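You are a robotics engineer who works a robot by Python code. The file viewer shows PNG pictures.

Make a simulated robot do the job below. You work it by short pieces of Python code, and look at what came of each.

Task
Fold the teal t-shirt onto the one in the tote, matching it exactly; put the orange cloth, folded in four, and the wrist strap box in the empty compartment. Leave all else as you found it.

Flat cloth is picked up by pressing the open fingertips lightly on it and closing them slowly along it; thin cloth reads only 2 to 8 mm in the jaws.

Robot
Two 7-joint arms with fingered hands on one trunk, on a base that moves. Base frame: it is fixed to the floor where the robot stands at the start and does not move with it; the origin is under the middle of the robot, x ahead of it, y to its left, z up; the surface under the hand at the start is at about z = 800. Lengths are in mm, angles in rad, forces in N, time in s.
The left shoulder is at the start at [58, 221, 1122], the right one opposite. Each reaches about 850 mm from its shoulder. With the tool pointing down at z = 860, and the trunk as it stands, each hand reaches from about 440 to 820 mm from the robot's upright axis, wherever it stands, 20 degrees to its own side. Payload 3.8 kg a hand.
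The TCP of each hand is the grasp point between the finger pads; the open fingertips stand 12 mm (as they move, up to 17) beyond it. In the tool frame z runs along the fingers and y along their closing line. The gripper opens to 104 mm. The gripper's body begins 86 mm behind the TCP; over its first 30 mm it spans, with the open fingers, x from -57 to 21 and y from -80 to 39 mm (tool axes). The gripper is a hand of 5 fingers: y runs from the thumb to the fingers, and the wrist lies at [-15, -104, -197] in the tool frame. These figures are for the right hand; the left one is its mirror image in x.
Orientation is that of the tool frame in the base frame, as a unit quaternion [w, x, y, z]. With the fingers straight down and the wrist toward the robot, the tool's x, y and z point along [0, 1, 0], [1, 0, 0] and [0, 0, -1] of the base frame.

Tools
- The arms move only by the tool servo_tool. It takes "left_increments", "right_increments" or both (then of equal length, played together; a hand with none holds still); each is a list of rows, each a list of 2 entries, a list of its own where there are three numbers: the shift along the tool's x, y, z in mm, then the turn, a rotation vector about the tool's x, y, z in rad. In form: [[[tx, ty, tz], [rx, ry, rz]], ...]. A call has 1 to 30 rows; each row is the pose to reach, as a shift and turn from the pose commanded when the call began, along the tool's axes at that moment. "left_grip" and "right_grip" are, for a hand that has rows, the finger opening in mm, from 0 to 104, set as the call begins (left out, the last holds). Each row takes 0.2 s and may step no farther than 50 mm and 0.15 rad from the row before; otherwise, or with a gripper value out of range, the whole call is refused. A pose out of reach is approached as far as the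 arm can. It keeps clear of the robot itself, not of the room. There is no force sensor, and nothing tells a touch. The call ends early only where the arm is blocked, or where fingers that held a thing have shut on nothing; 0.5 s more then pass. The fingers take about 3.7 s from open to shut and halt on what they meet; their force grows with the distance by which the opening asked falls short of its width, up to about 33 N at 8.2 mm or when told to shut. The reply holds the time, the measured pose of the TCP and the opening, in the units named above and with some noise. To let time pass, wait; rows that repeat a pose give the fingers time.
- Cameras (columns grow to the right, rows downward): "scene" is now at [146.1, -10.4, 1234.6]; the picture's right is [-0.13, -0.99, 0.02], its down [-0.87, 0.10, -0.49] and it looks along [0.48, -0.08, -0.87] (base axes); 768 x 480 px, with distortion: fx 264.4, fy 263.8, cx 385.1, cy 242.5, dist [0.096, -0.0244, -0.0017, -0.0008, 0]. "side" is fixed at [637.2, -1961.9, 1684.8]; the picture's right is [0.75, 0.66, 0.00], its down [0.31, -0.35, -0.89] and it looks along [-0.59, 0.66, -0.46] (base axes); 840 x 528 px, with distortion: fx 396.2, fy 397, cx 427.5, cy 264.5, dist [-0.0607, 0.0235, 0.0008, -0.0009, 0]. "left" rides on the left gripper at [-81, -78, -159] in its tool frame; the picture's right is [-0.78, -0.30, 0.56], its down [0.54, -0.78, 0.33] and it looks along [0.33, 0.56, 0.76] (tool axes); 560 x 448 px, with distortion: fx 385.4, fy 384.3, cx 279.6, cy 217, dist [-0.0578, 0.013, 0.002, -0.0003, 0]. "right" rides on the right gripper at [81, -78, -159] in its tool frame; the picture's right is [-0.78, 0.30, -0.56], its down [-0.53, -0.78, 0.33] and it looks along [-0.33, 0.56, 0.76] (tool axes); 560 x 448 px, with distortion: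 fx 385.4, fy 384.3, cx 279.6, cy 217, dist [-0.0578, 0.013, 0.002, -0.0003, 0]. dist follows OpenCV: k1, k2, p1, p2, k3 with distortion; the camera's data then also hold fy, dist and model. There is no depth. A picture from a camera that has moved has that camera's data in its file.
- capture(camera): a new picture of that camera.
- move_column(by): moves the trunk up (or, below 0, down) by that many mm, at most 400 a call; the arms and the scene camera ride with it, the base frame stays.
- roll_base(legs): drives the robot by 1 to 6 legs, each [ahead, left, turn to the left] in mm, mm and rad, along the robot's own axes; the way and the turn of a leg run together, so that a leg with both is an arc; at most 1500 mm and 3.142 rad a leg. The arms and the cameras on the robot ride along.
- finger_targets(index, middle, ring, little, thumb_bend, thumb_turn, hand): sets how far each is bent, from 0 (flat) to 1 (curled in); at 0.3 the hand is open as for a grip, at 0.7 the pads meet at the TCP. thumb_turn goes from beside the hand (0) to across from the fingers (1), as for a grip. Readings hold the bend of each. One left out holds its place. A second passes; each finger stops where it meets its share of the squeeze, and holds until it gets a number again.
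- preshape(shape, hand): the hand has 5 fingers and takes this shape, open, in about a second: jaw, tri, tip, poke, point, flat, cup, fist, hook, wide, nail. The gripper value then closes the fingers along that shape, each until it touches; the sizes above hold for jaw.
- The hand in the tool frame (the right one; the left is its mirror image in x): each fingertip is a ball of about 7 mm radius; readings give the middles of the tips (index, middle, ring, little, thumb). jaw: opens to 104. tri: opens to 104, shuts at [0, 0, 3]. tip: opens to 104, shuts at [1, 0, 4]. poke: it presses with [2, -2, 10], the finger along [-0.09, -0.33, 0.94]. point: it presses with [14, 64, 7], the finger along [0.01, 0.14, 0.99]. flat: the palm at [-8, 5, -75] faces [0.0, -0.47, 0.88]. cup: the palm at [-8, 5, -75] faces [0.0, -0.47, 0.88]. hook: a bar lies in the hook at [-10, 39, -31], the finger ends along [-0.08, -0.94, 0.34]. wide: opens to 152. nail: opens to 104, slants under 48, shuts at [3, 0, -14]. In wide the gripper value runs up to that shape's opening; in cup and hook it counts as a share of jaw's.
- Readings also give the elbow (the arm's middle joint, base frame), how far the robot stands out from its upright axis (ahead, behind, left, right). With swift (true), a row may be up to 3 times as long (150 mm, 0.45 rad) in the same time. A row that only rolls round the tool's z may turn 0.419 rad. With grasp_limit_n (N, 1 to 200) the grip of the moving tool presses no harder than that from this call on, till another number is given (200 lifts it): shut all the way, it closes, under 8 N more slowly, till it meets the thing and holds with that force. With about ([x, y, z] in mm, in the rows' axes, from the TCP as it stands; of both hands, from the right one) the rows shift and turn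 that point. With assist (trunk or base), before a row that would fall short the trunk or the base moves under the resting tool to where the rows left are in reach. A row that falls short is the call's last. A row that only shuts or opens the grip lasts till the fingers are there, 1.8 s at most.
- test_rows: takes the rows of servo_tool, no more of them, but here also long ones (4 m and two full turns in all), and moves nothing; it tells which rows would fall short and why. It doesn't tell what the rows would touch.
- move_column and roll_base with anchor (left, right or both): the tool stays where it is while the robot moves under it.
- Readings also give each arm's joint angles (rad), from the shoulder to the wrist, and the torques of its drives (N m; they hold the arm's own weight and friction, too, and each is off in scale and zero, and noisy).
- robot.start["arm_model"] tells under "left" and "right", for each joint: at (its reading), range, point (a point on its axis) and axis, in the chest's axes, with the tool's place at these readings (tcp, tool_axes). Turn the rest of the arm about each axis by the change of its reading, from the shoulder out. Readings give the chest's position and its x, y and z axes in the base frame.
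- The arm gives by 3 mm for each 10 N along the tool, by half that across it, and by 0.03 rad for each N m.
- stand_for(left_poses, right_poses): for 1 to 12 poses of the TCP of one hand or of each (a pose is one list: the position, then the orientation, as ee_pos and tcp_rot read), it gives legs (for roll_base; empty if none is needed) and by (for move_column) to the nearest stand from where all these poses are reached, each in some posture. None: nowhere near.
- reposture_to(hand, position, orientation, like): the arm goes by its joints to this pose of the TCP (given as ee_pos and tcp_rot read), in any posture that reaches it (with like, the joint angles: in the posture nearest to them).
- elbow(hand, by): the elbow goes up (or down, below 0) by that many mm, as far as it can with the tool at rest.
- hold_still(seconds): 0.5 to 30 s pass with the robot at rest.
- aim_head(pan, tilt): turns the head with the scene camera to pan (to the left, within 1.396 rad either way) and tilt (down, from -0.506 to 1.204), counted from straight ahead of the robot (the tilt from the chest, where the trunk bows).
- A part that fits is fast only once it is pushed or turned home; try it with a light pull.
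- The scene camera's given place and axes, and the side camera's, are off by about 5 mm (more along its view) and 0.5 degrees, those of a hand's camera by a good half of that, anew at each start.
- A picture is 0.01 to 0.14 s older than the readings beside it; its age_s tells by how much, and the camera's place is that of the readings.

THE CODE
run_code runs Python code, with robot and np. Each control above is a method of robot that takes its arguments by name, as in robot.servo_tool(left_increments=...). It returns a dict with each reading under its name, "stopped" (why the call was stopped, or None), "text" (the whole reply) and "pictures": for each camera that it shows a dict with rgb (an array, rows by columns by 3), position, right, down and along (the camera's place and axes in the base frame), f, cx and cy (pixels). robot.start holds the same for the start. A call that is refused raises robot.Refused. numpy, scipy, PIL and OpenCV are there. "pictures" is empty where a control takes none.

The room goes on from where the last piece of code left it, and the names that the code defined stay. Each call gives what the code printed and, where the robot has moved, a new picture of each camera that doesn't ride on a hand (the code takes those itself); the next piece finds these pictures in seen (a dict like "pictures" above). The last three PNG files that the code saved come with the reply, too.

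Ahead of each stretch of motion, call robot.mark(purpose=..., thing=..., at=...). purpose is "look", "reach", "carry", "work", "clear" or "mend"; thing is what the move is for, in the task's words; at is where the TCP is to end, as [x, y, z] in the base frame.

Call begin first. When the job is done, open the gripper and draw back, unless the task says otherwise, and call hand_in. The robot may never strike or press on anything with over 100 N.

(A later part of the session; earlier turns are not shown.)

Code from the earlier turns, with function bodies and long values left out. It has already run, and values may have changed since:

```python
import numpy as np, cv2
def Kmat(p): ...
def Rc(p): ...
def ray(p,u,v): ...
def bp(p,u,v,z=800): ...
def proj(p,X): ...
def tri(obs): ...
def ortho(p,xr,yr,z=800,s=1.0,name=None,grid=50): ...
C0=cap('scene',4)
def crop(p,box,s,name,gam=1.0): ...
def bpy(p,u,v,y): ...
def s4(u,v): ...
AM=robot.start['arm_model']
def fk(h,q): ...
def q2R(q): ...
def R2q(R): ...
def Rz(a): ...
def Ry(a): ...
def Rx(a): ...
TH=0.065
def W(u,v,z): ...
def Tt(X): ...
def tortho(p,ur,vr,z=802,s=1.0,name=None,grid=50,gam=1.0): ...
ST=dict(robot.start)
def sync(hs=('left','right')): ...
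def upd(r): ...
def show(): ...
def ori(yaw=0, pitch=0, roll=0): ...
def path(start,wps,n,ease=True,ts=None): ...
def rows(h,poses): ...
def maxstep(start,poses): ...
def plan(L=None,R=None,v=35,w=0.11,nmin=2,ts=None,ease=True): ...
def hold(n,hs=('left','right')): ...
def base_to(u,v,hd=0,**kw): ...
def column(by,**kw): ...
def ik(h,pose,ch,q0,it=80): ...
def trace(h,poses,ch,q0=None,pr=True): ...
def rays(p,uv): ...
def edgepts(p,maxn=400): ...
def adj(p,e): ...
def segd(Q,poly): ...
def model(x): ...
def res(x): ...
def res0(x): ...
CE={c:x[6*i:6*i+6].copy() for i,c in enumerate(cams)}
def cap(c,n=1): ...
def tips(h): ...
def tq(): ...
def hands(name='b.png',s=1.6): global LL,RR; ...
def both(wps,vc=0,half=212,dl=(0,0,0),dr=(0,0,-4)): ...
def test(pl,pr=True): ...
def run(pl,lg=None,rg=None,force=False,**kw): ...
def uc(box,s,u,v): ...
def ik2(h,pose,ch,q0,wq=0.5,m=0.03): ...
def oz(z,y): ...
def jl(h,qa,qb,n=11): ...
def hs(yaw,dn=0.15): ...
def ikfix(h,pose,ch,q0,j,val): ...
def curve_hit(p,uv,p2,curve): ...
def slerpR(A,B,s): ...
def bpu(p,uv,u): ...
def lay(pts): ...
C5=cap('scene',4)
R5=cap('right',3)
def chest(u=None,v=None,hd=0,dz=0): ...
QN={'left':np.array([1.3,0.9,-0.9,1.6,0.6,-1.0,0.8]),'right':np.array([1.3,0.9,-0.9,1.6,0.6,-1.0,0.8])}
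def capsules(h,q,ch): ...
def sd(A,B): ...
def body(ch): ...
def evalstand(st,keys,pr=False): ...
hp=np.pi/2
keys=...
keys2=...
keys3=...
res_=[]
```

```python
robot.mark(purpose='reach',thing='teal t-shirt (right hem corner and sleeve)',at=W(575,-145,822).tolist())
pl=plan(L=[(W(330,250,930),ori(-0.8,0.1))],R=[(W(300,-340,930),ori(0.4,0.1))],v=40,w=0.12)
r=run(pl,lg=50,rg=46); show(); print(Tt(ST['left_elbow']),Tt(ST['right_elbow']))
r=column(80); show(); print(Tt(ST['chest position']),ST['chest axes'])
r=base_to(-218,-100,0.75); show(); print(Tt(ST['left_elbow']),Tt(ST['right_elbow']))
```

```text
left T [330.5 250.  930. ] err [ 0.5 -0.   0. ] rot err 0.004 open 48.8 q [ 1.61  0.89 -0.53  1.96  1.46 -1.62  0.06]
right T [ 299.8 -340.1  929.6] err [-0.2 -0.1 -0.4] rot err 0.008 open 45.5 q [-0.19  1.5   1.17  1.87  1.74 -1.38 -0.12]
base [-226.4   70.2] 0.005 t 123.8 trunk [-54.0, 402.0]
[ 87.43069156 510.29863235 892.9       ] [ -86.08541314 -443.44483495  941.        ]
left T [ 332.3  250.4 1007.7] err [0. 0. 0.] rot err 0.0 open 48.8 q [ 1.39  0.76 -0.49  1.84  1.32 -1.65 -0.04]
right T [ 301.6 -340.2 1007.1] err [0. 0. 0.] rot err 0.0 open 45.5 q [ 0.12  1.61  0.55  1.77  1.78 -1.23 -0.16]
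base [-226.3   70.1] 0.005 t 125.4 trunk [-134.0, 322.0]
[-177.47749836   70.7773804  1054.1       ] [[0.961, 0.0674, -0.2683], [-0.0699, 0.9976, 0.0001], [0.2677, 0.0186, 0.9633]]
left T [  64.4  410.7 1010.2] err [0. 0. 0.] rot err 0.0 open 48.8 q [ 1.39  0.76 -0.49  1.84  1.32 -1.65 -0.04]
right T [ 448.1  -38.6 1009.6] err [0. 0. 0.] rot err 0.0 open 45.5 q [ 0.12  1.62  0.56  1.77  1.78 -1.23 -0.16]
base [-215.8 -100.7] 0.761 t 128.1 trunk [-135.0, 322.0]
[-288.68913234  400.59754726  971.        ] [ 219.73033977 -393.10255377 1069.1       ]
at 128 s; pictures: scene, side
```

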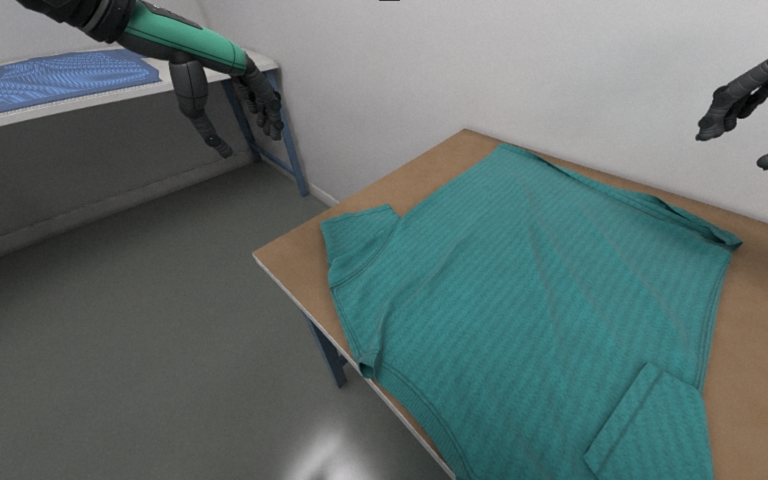

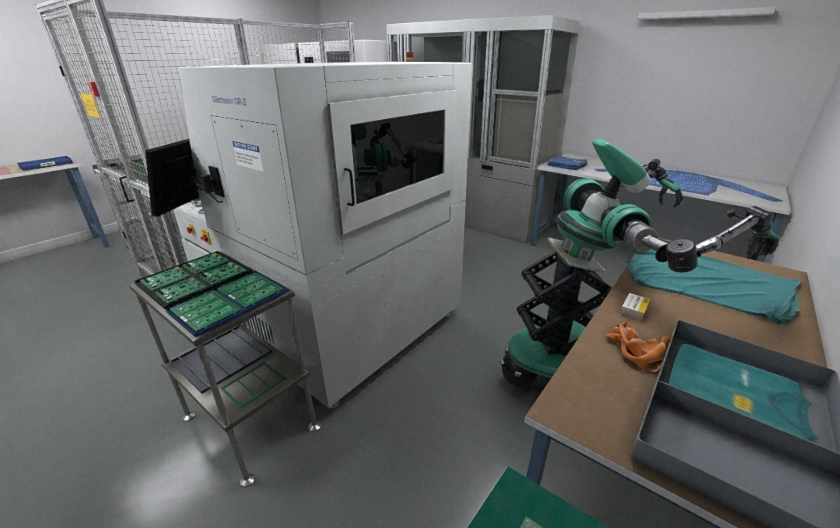

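```python
ch=chest(); B=(W(565,-148,890),ori(hp,0.2))
qb,e,_=ik2('right',B,ch,np.array([1.1,1.0,-0.3,1.0,1.5,-1.4,-1.4]),wq=2); qa=np.array(ST['right_joint angles'])
o=jl('right',qa,qb,7); print(qb.round(2),e,[x[0].round().tolist() for x in o])
r=robot.aim_head(pan=-0.62,tilt=0.72); upd(r)
r=robot.reposture_to(hand='right',position=B[0].tolist(),orientation=R2q(B[1]),like=qb.tolist()); upd(r); sync(); show(); print(Tt(ST['right_elbow']))
C=cap('scene',3); tortho(C,(-50,750),(-400,520),805,1.4,'a.png'); R6=cap('right',2); crop(R6,(0,0,560,448),2,'b.png',0.7)
```

```text
[ 0.86  1.28 -0.12  1.19  1.65 -1.47 -1.16] 0.04434261080864629 [[448.0, -39.0, 1011.0], [480.0, -72.0, 1000.0], [506.0, -102.0, 983.0], [527.0, -125.0, 962.0], [543.0, -140.0, 938.0], [556.0, -148.0, 913.0], [565.0, -148.0, 890.0]]
left T [  64.4  411.1 1010.2] err [0. 0. 0.] rot err 0.0 open 48.8 q [ 1.39  0.76 -0.49  1.84  1.32 -1.65 -0.04]
right T [ 564.7 -147.7  889.7] err [0. 0. 0.] rot err 0.0 open 45.5 q [ 0.85  1.26 -0.08  1.2   1.62 -1.49 -1.15]
base [-215.9 -100.5] 0.761 t 131.4 trunk [-135.0, 322.0]
[ 243.67210738 -351.67017798  983.        ]
at 131 s; pictures: scene, side, a.png, b.png
```

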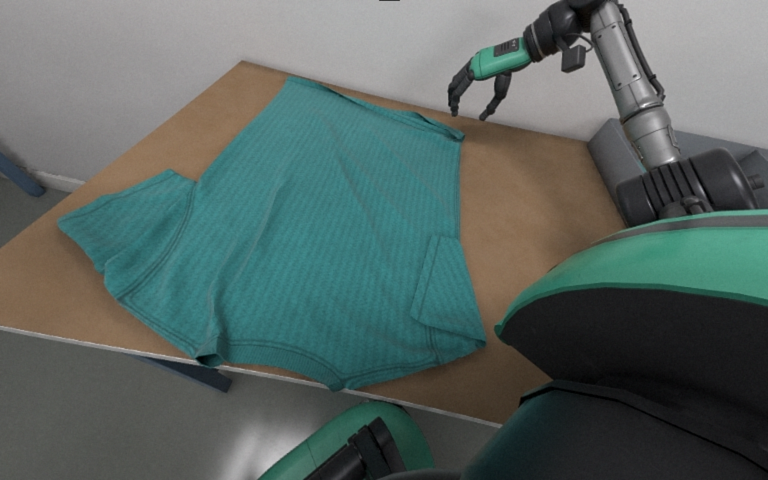

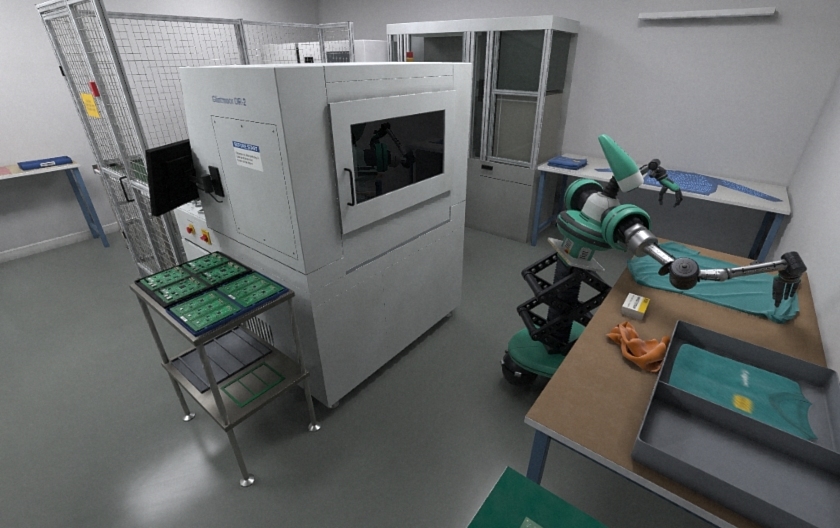

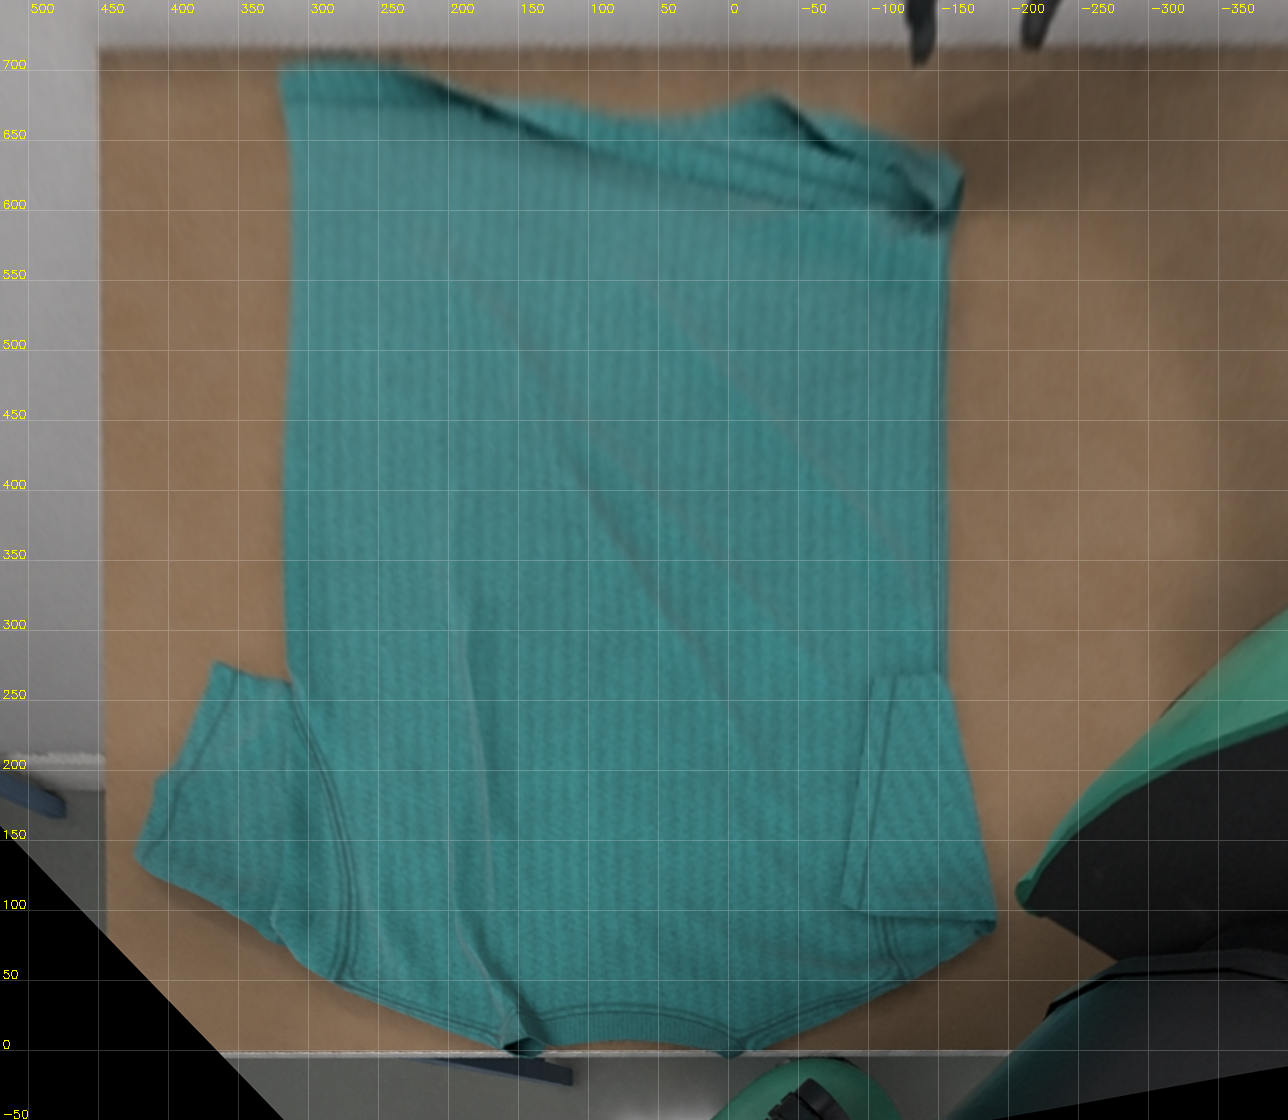

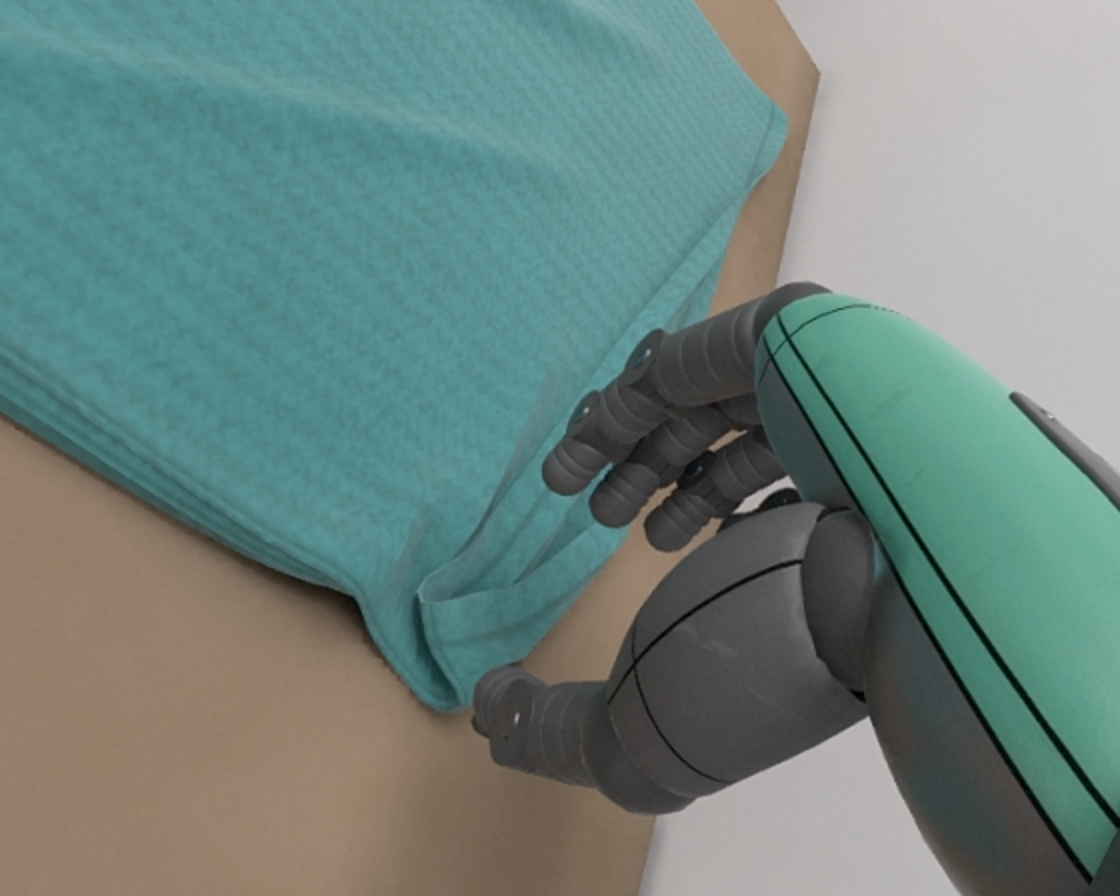

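```python
for nm,a,b in[('corner',(645,1000),(422,600)),('fold end',(828,890),(447,712)),('tail meet',(592,760),(517,583))]:
    X,rs=tri([(R5,*uc((0,110),4.5,*a)),(R6,*uc((0,0),2,*b))]); print(nm,Tt(X).round(),np.round(rs,1))
C6=C
pl=plan(L=[(W(125,100,940),ori(-1.3)),(W(125,-108,875),ori(-hp))],v=40,w=0.12)
r=run(pl); show(); print(Tt(ST['left_elbow']))
L6=cap('left',2); crop(L6,(0,0,560,448),2,'b.png',0.7); tortho(L6,(20,300),(-250,50),810,3.5,'a.png',gam=0.7)
```

```text
corner [ 578. -138.  808.] [3. 3.]
fold end [ 615. -162.  794.] [1.8 1.8]
tail meet [ 609. -114.  811.] [4.2 4.2]
left T [ 124.7 -108.2  874.7] err [-0.3 -0.2 -0.3] rot err 0.007 open 48.8 q [ 1.74 -0.16 -1.43  1.65  1.83 -1.19 -0.58]
right T [ 564.8 -148.   889.9] err [ 0.1 -0.3  0.2] rot err 0.003 open 45.5 q [ 0.85  1.26 -0.08  1.2   1.62 -1.49 -1.15]
base [-215.9 -100.6] 0.761 t 136.7 trunk [-135.0, 322.0]
[ -51.36451933  257.78071331 1020.8       ]
at 137 s; pictures: scene, side, b.png, a.png
```

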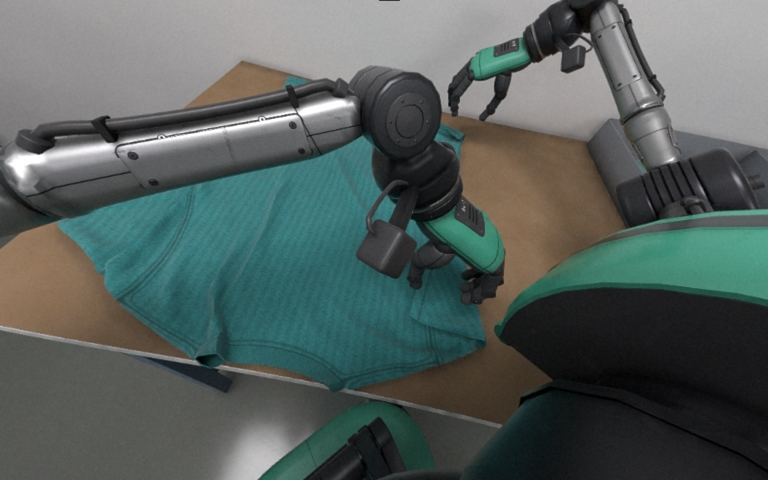

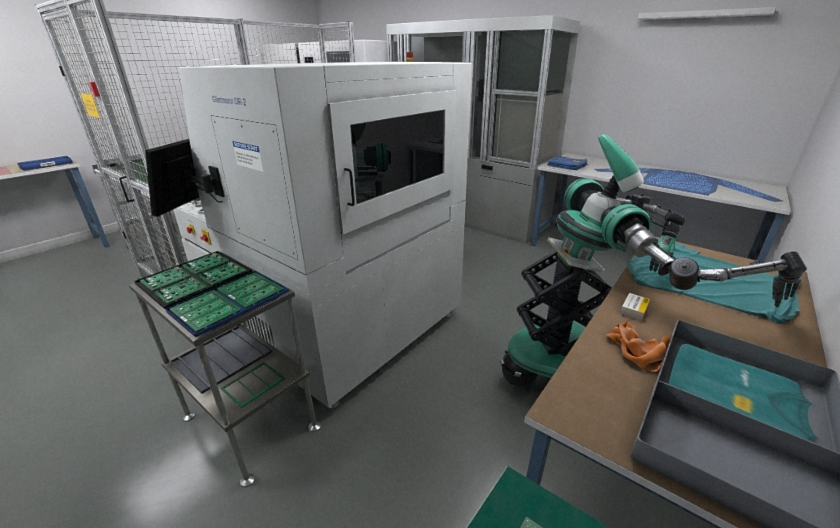

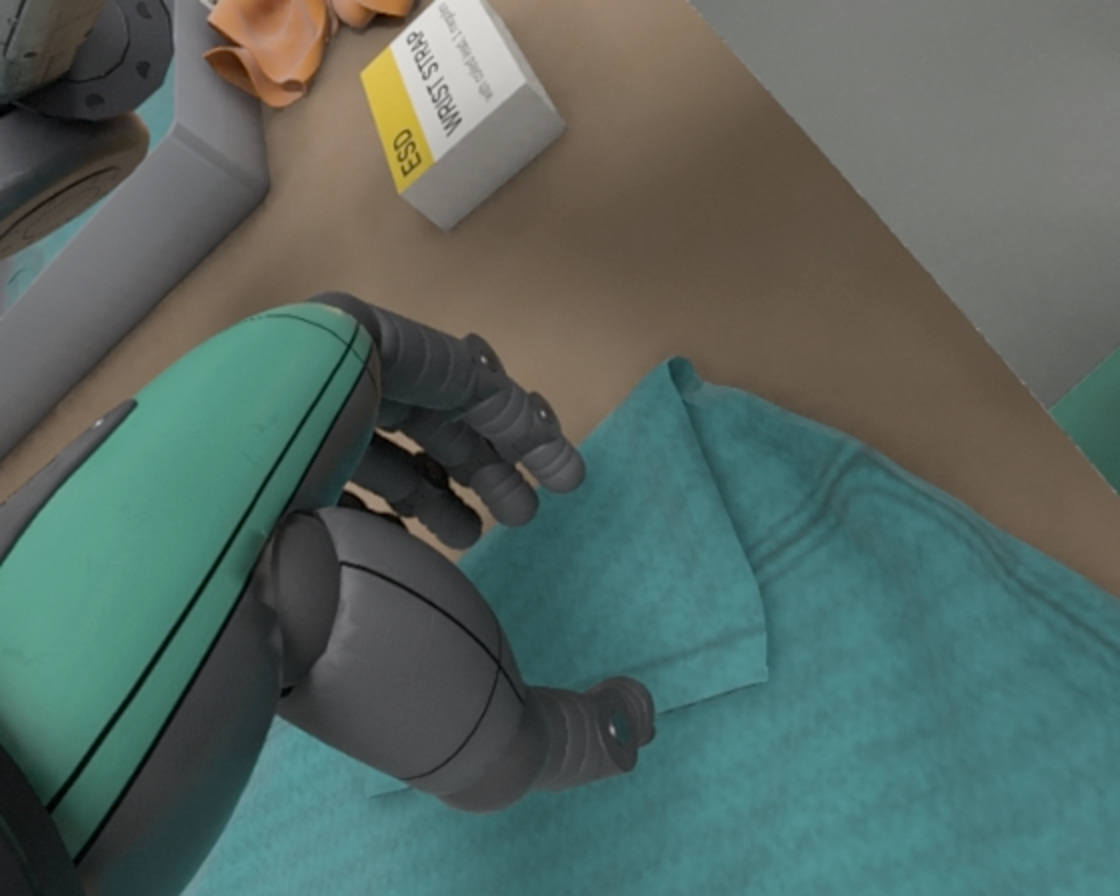

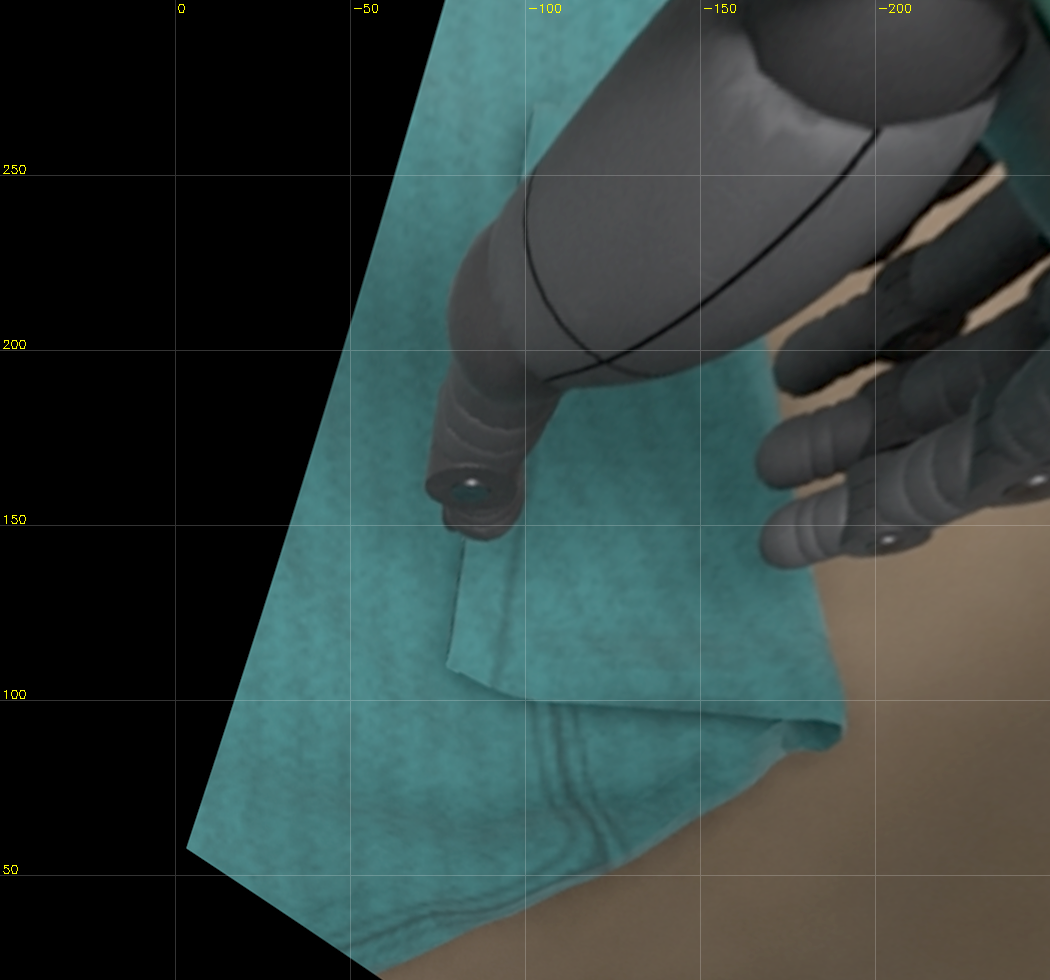

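```python
pl=plan(L=[(W(126,-114,832),ori(-hp))],R=[(W(583,-139,845),ori(hp,0.28))],v=14)
r=run(pl,lg=44,rg=40); show(); tq()
L7=cap('left',2);R7=cap('right',2)
crop(L7,(200,150,500,448),3,'a.png',0.7); crop(R7,(100,150,400,448),3,'b.png',0.7)
```

```text
left T [ 125.9 -114.1  832.1] err [-0.1 -0.1  0.1] rot err 0.007 open 43.7 q [ 1.74 -0.16 -1.54  1.64  1.83 -1.08 -0.62]
right T [ 583.  -139.2  844.8] err [-0.  -0.2 -0.2] rot err 0.005 open 41.1 q [ 0.73  1.22 -0.05  1.2   1.6  -1.34 -1.24]
base [-215.9 -100.6] 0.761 t 138.1 trunk [-135.0, 322.0]
left [11.75, -0.68, 8.54, 1.61, 0.51, 0.62, -0.03] bend [0.54, 0.53, 0.53, 0.53, 0.53, 1.0] tips [[119.6, -143.3, 828.0], [136.3, -143.2, 828.0], [154.1, -144.4, 830.6], [126.3, -84.3, 828.9]]
right [14.44, 18.24, 7.0, 1.31, 0.89, 0.59, 0.01] bend [0.55, 0.54, 0.55, 0.55, 0.54, 1.0] tips [[577.7, -112.9, 839.5], [594.8, -111.2, 844.1], [609.5, -111.7, 852.4], [583.4, -166.9, 842.3]]
at 138 s; pictures: scene, side, a.png, b.png
```

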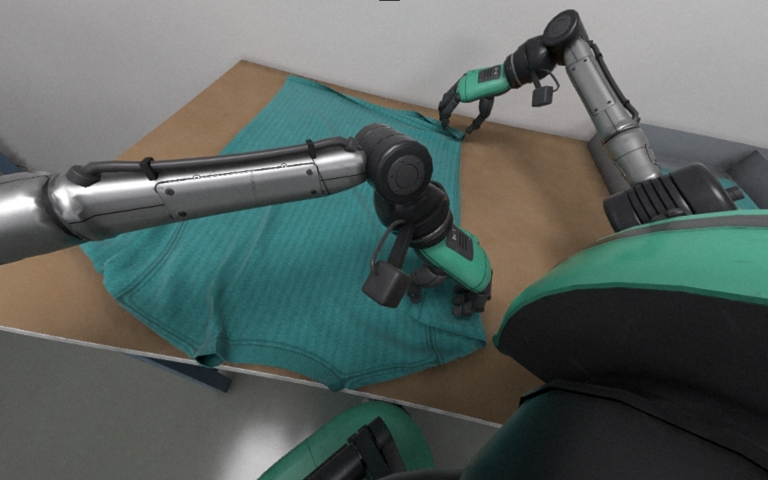

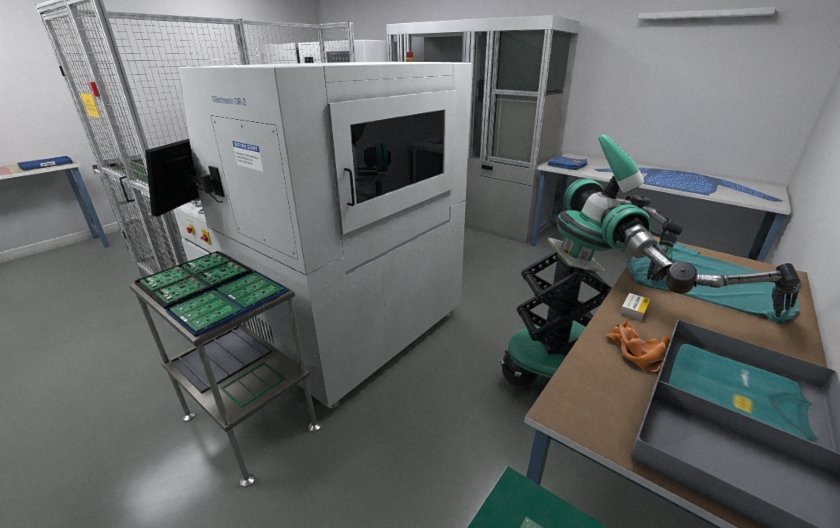

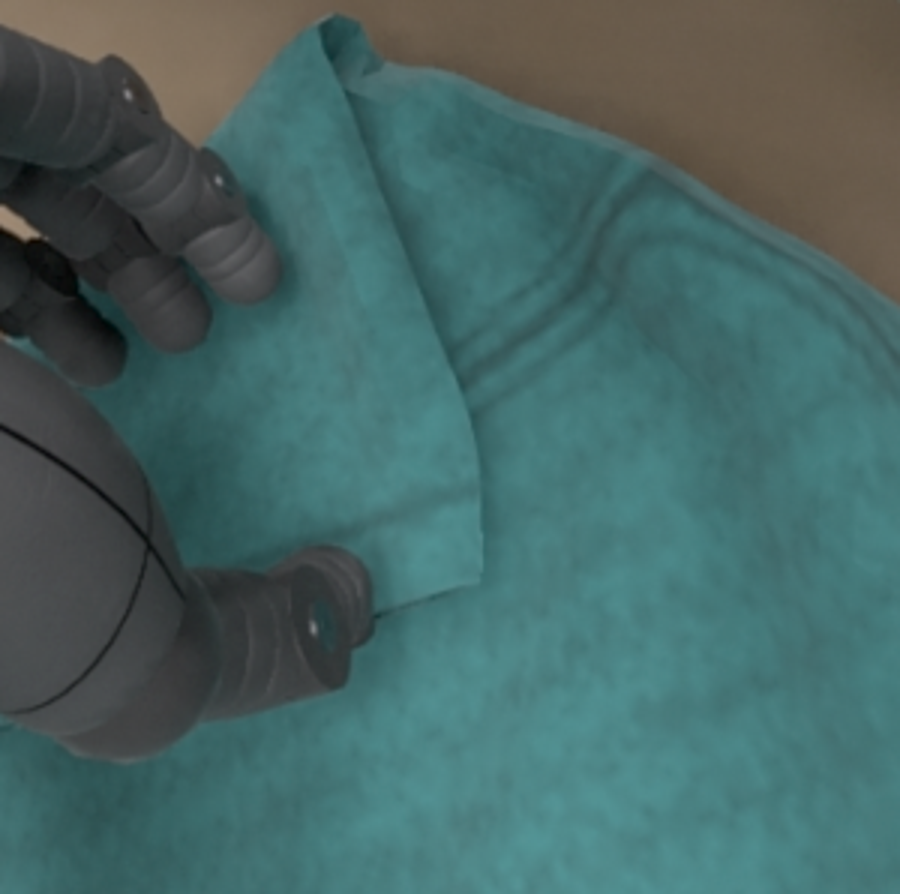

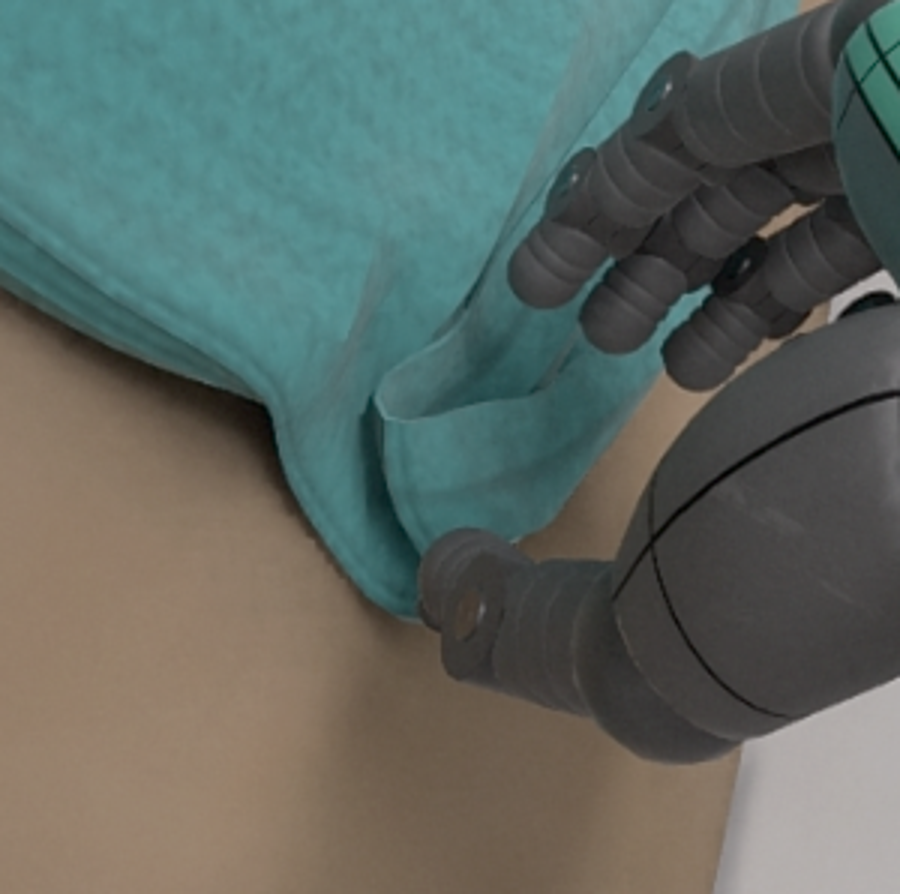

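```python
def refine(p1,uv1,p2,uv2,w=9,sr=5):
    # sub-pixel match of a patch, warped over the plane through the first guess
    X,_=tri([(p1,*uv1),(p2,*uv2)]); best=None
    g=np.arange(-w,w+0.1,0.5); d=ray(p1,*uv1); o=np.array(p1['position'])
    G=np.stack(np.meshgrid(g,g),-1); f1=p1['rgb'].astype(np.float32).mean(-1); f2=p2['rgb'].astype(np.float32).mean(-1)
    for z in np.arange(X[2]-20,X[2]+20,0.5):
        Xc=o+d*(z-o[2])/d[2]; Q=np.concatenate([G+Xc[:2],np.full(G.shape[:2]+(1,),z)],-1)
        a=proj(p1,Q).astype(np.float32);b=proj(p2,Q).astype(np.float32)
        A=cv2.remap(f1,a[...,0],a[...,1],cv2.INTER_LINEAR);Bm=cv2.remap(f2,b[...,0],b[...,1],cv2.INTER_LINEAR)
        c=np.corrcoef(A.ravel(),Bm.ravel())[0,1]
        if best is None or c>best[0]: best=(round(c,2),Tt(Xc).round(1))
    return best
for nm,a,b in[('sleeve corner',(767,681),(482,582)),('sleeve band',(730,640),(430,500)),('body seam',(815,525),(560,300)),('loop',(678,358),(335,17))]:
    u1=uc((0,0),2,*a);u2=uc((200,150),3,*b); X,rs=tri([(L6,*u1),(L7,*u2)]); print(nm,Tt(X).round(),np.round(rs,1),refine(L6,u1,L7,u2))
for nm,a,b in[('corner',(422,600),(382,415)),('meet',(517,583),(538,393)),('kink',(358,598),(270,405))]:
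    u1=uc((0,0),2,*a);u2=uc((100,150),3,*b); X,rs=tri([(R6,*u1),(R7,*u2)]); print(nm,Tt(X).round(),np.round(rs,1),refine(R6,u1,R7,u2))
    X,rs=tri([(R7,*u2),(C5,*uc((400,40),10,*{'corner':(1062,322),'meet':(900,262),'kink':(1150,385)}[nm]))]); print('   with scene',Tt(X).round(),np.round(rs,1))
```

```text
sleeve corner [109. -77. 811.] [0.2 0.2] (np.float64(0.96), array([109.1, -76.6, 812.5]))
sleeve band [ 121. -100.  787.] [1. 1.] (np.float64(0.89), array([115.9, -93.4, 806.4]))
body seam [ 72. -99. 841.] [0.1 0.1] (np.float64(0.95), array([  74.7, -106.6,  821. ]))
loop [  85. -175.  830.] [0.2 0.2] (np.float64(0.97), array([  85.6, -177.1,  826.6]))
corner [ 571. -145.  826.] [0.3 0.3] (np.float64(0.9), array([ 569.7, -145.7,  828. ]))
   with scene [ 574. -142.  821.] [0.1 0.1]
meet [ 602. -122.  827.] [0. 0.] (np.float64(0.54), array([ 603.4, -120.7,  825. ]))
   with scene [ 606. -120.  820.] [2.2 2.2]
kink [ 551. -154.  824.] [0.5 0.5] (np.float64(0.97), array([ 551.7, -154.5,  824.5]))
   with scene [ 553. -153.  821.] [0.7 0.7]
at 138 s; pictures: none, as the robot has not moved
```

```python
pl=plan(L=[(W(126,-115,819.5),ori(-hp))],R=[(W(586,-143,824),ori(hp,0.28))],v=8)
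r=run(pl); show(); tq()
L8=cap('left',1);R8=cap('right',1)
crop(L8,(200,150,500,448),3,'a.png',0.7); crop(R8,(100,150,400,448),3,'b.png',0.7)
```

```text
left T [ 126.  -115.1  820.2] err [-0.  -0.1  0.7] rot err 0.007 open 43.7 q [ 1.72 -0.16 -1.56  1.64  1.81 -1.07 -0.62]
right T [ 586.2 -143.2  824. ] err [ 0.2 -0.2  0. ] rot err 0.005 open 41.1 q [ 0.7   1.2  -0.04  1.17  1.6  -1.31 -1.28]
base [-215.9 -100.6] 0.761 t 139.3 trunk [-135.0, 322.0]
left [11.03, -0.78, 8.39, 1.15, 0.41, 0.74, -0.06] bend [0.54, 0.53, 0.53, 0.53, 0.53, 1.0] tips [[119.8, -144.3, 816.1], [136.5, -144.3, 816.1], [154.2, -145.4, 818.7], [126.5, -85.3, 817.0]]
right [15.14, 18.41, 6.74, 1.48, 0.75, 0.41, -0.04] bend [0.55, 0.54, 0.55, 0.55, 0.54, 1.0] tips [[581.0, -117.0, 818.7], [598.1, -115.2, 823.3], [612.8, -115.8, 831.6], [586.7, -170.9, 821.5]]
at 139 s; pictures: scene, side, a.png, b.png
```

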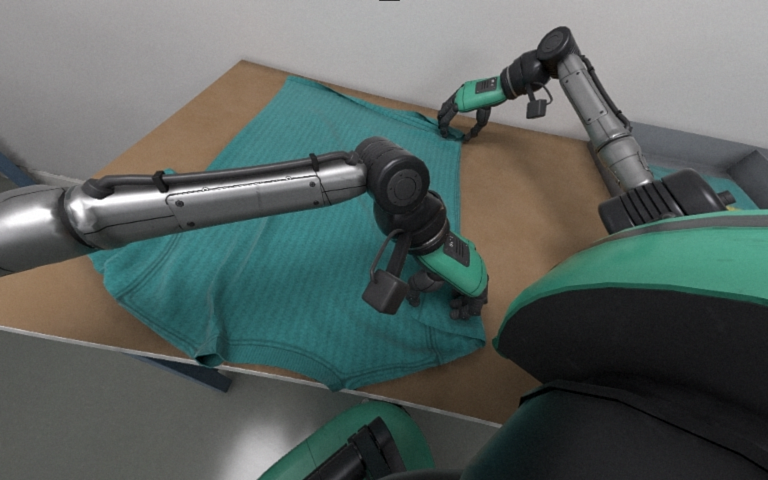

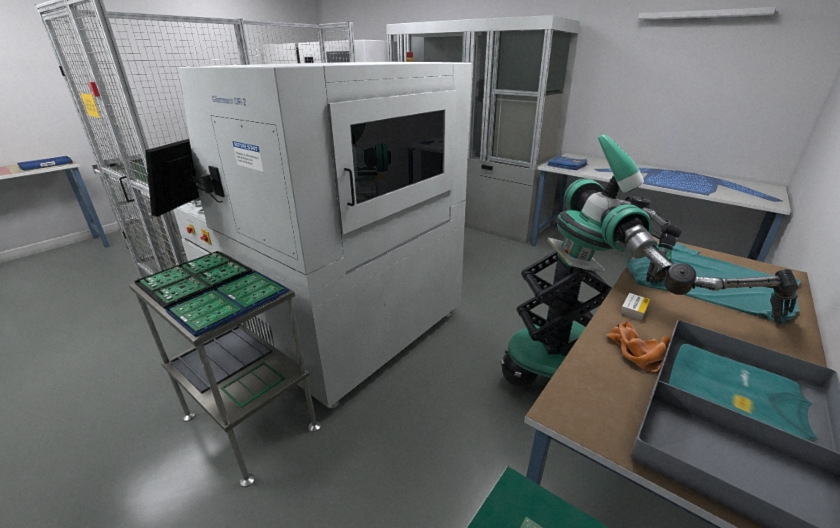

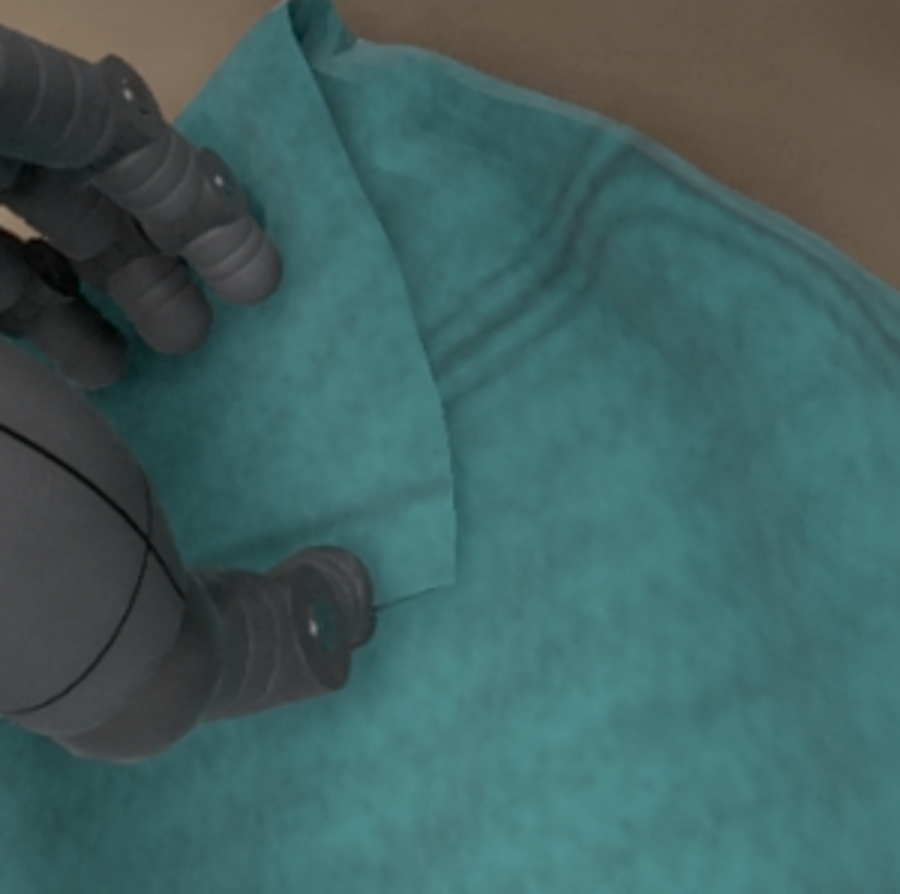

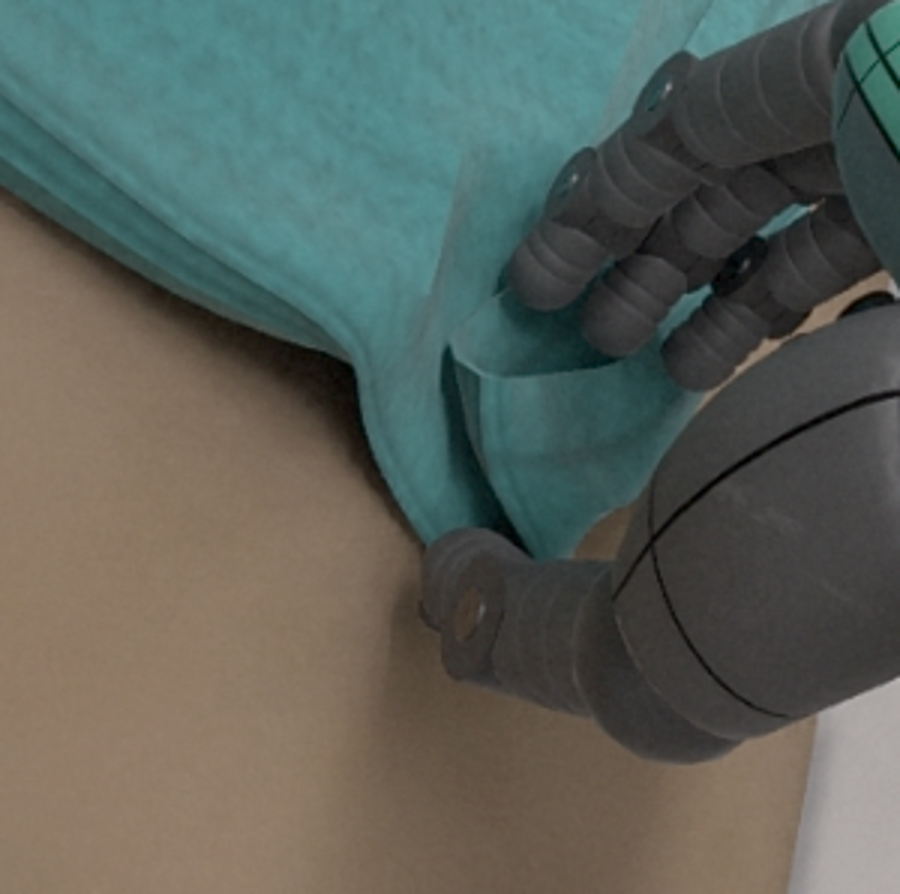

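```python
pl={'left':[(W(126,-115,820.7),ori(-hp))]*10,'right':[(W(586,-143,824),ori(hp,0.28))]*10}
r=run(pl,lg=0,rg=0,grasp_limit_n=14); show(); tq()
L8=cap('left',1);R8=cap('right',1)
crop(L8,(200,150,500,448),3,'a.png',0.7); crop(R8,(100,150,400,448),3,'b.png',0.7)
```

```text
left T [ 125.5 -115.5  821.1] err [-0.5 -0.5  0.4] rot err 0.007 open 0.0 q [ 1.72 -0.16 -1.56  1.64  1.81 -1.07 -0.62]
right T [ 586.1 -143.3  824.3] err [ 0.1 -0.3  0.3] rot err 0.005 open 0.0 q [ 0.7   1.2  -0.04  1.17  1.6  -1.31 -1.27]
base [-215.9 -100.6] 0.761 t 141.8 trunk [-135.0, 322.0]
left [11.77, -0.7, 7.75, 1.9, 0.33, 0.61, -0.13] bend [0.68, 0.71, 0.72, 0.72, 0.7, 1.0] tips [[121.5, -119.8, 815.2], [136.8, -116.6, 815.9], [153.1, -114.2, 820.9], [128.3, -110.0, 817.2]]
right [14.15, 18.28, 6.72, 1.49, 0.78, 0.45, -0.01] bend [0.7, 0.71, 0.72, 0.72, 0.7, 1.0] tips [[582.8, -141.0, 819.1], [598.1, -140.0, 823.6], [614.2, -143.1, 831.7], [587.5, -150.3, 821.2]]
at 143 s; pictures: scene, side, a.png, b.png
```

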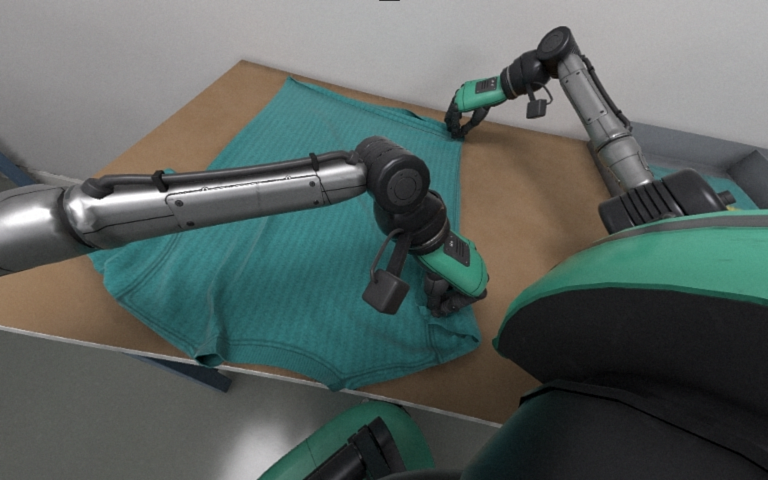

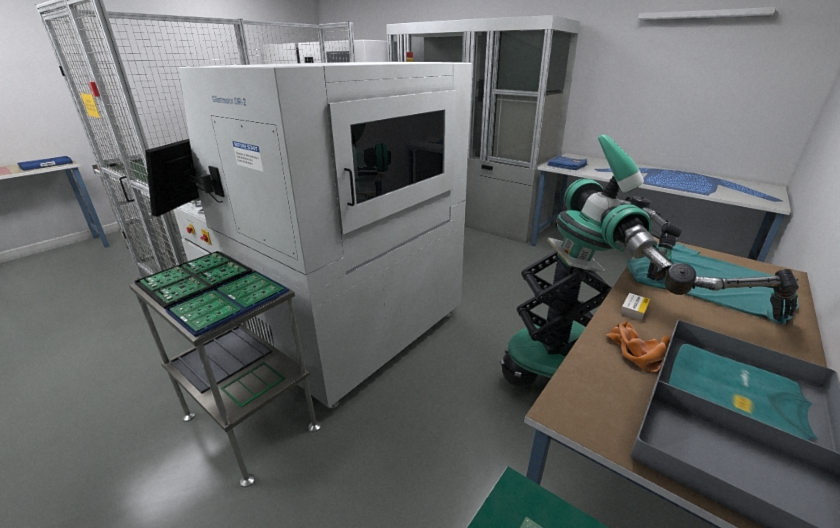

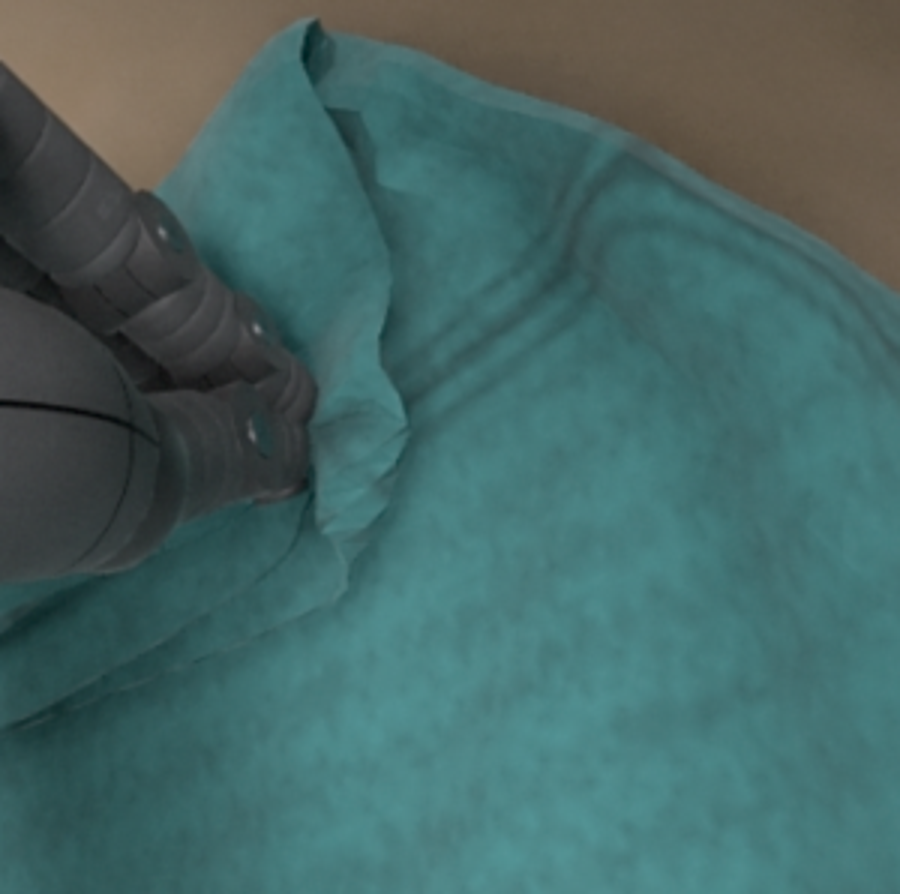

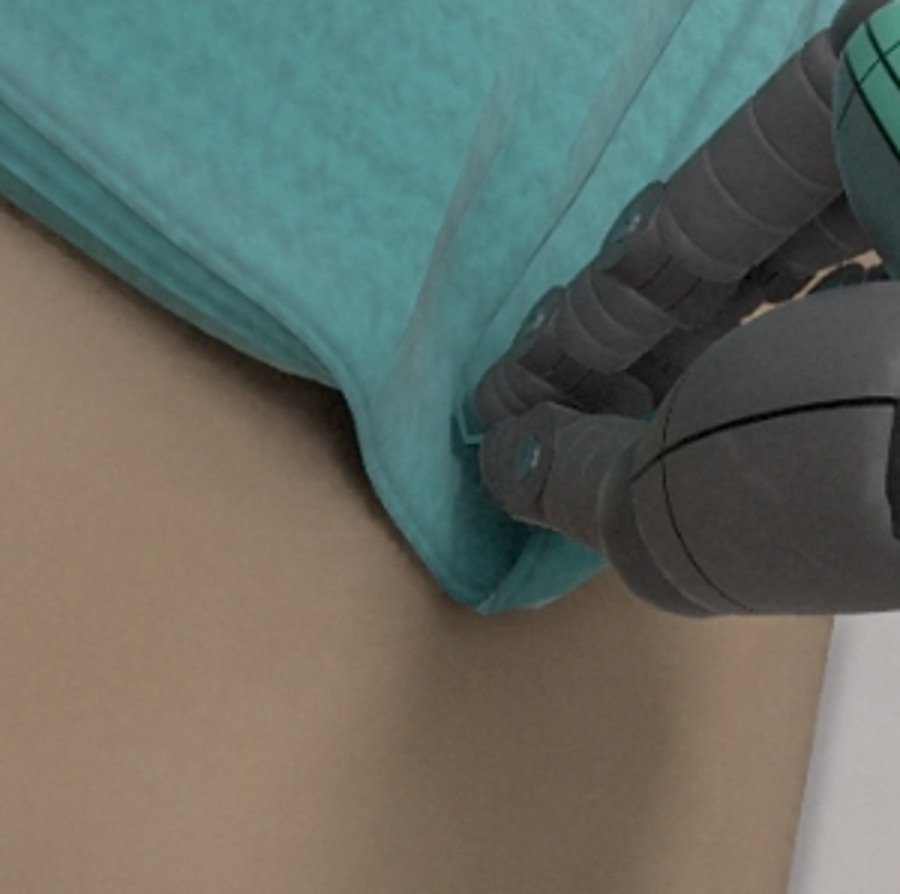

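```python
robot.mark(purpose='work',thing='teal t-shirt (fold right side in)',at=W(665,35,826).tolist())
pl=plan(L=[(W(128,-116,845),ori(-hp)),(W(134,-112,885),ori(-hp))],R=[(W(612,-148,850),ori(hp,0.33)),(W(664,-152,846),ori(hp,0.42))],v=13)
r=run(pl); show(); tq()
L8=cap('left',1);R8=cap('right',1)
crop(L8,(100,50,560,448),2,'a.png',0.7); crop(R8,(0,0,460,448),2,'b.png',0.7)
```

```text
left T [ 133.5 -112.2  885.3] err [-0.5 -0.2  0.3] rot err 0.007 open 0.0 q [ 1.92 -0.17 -1.51  1.6   2.02 -1.08 -0.65]
right T [ 663.9 -152.   846.2] err [-0.1 -0.   0.2] rot err 0.007 open 0.0 q [ 1.23  1.04 -0.24  0.72  1.38 -1.34 -1.57]
base [-215.9 -100.6] 0.761 t 145.0 trunk [-135.0, 322.0]
left [11.78, 1.5, 8.37, 0.19, 0.42, 0.63, -0.03] bend [0.7, 0.71, 0.71, 0.71, 0.7, 1.0] tips [[126.3, -115.9, 881.9], [144.1, -115.0, 881.1], [161.6, -114.9, 885.7], [134.8, -108.6, 882.1]]
right [17.95, 12.49, 4.32, 2.6, 0.73, 0.72, -0.02] bend [0.7, 0.71, 0.72, 0.72, 0.7, 1.0] tips [[662.2, -149.8, 841.8], [676.4, -148.2, 846.5], [690.7, -151.8, 857.4], [666.7, -158.4, 843.9]]
at 145 s; pictures: scene, side, a.png, b.png
```

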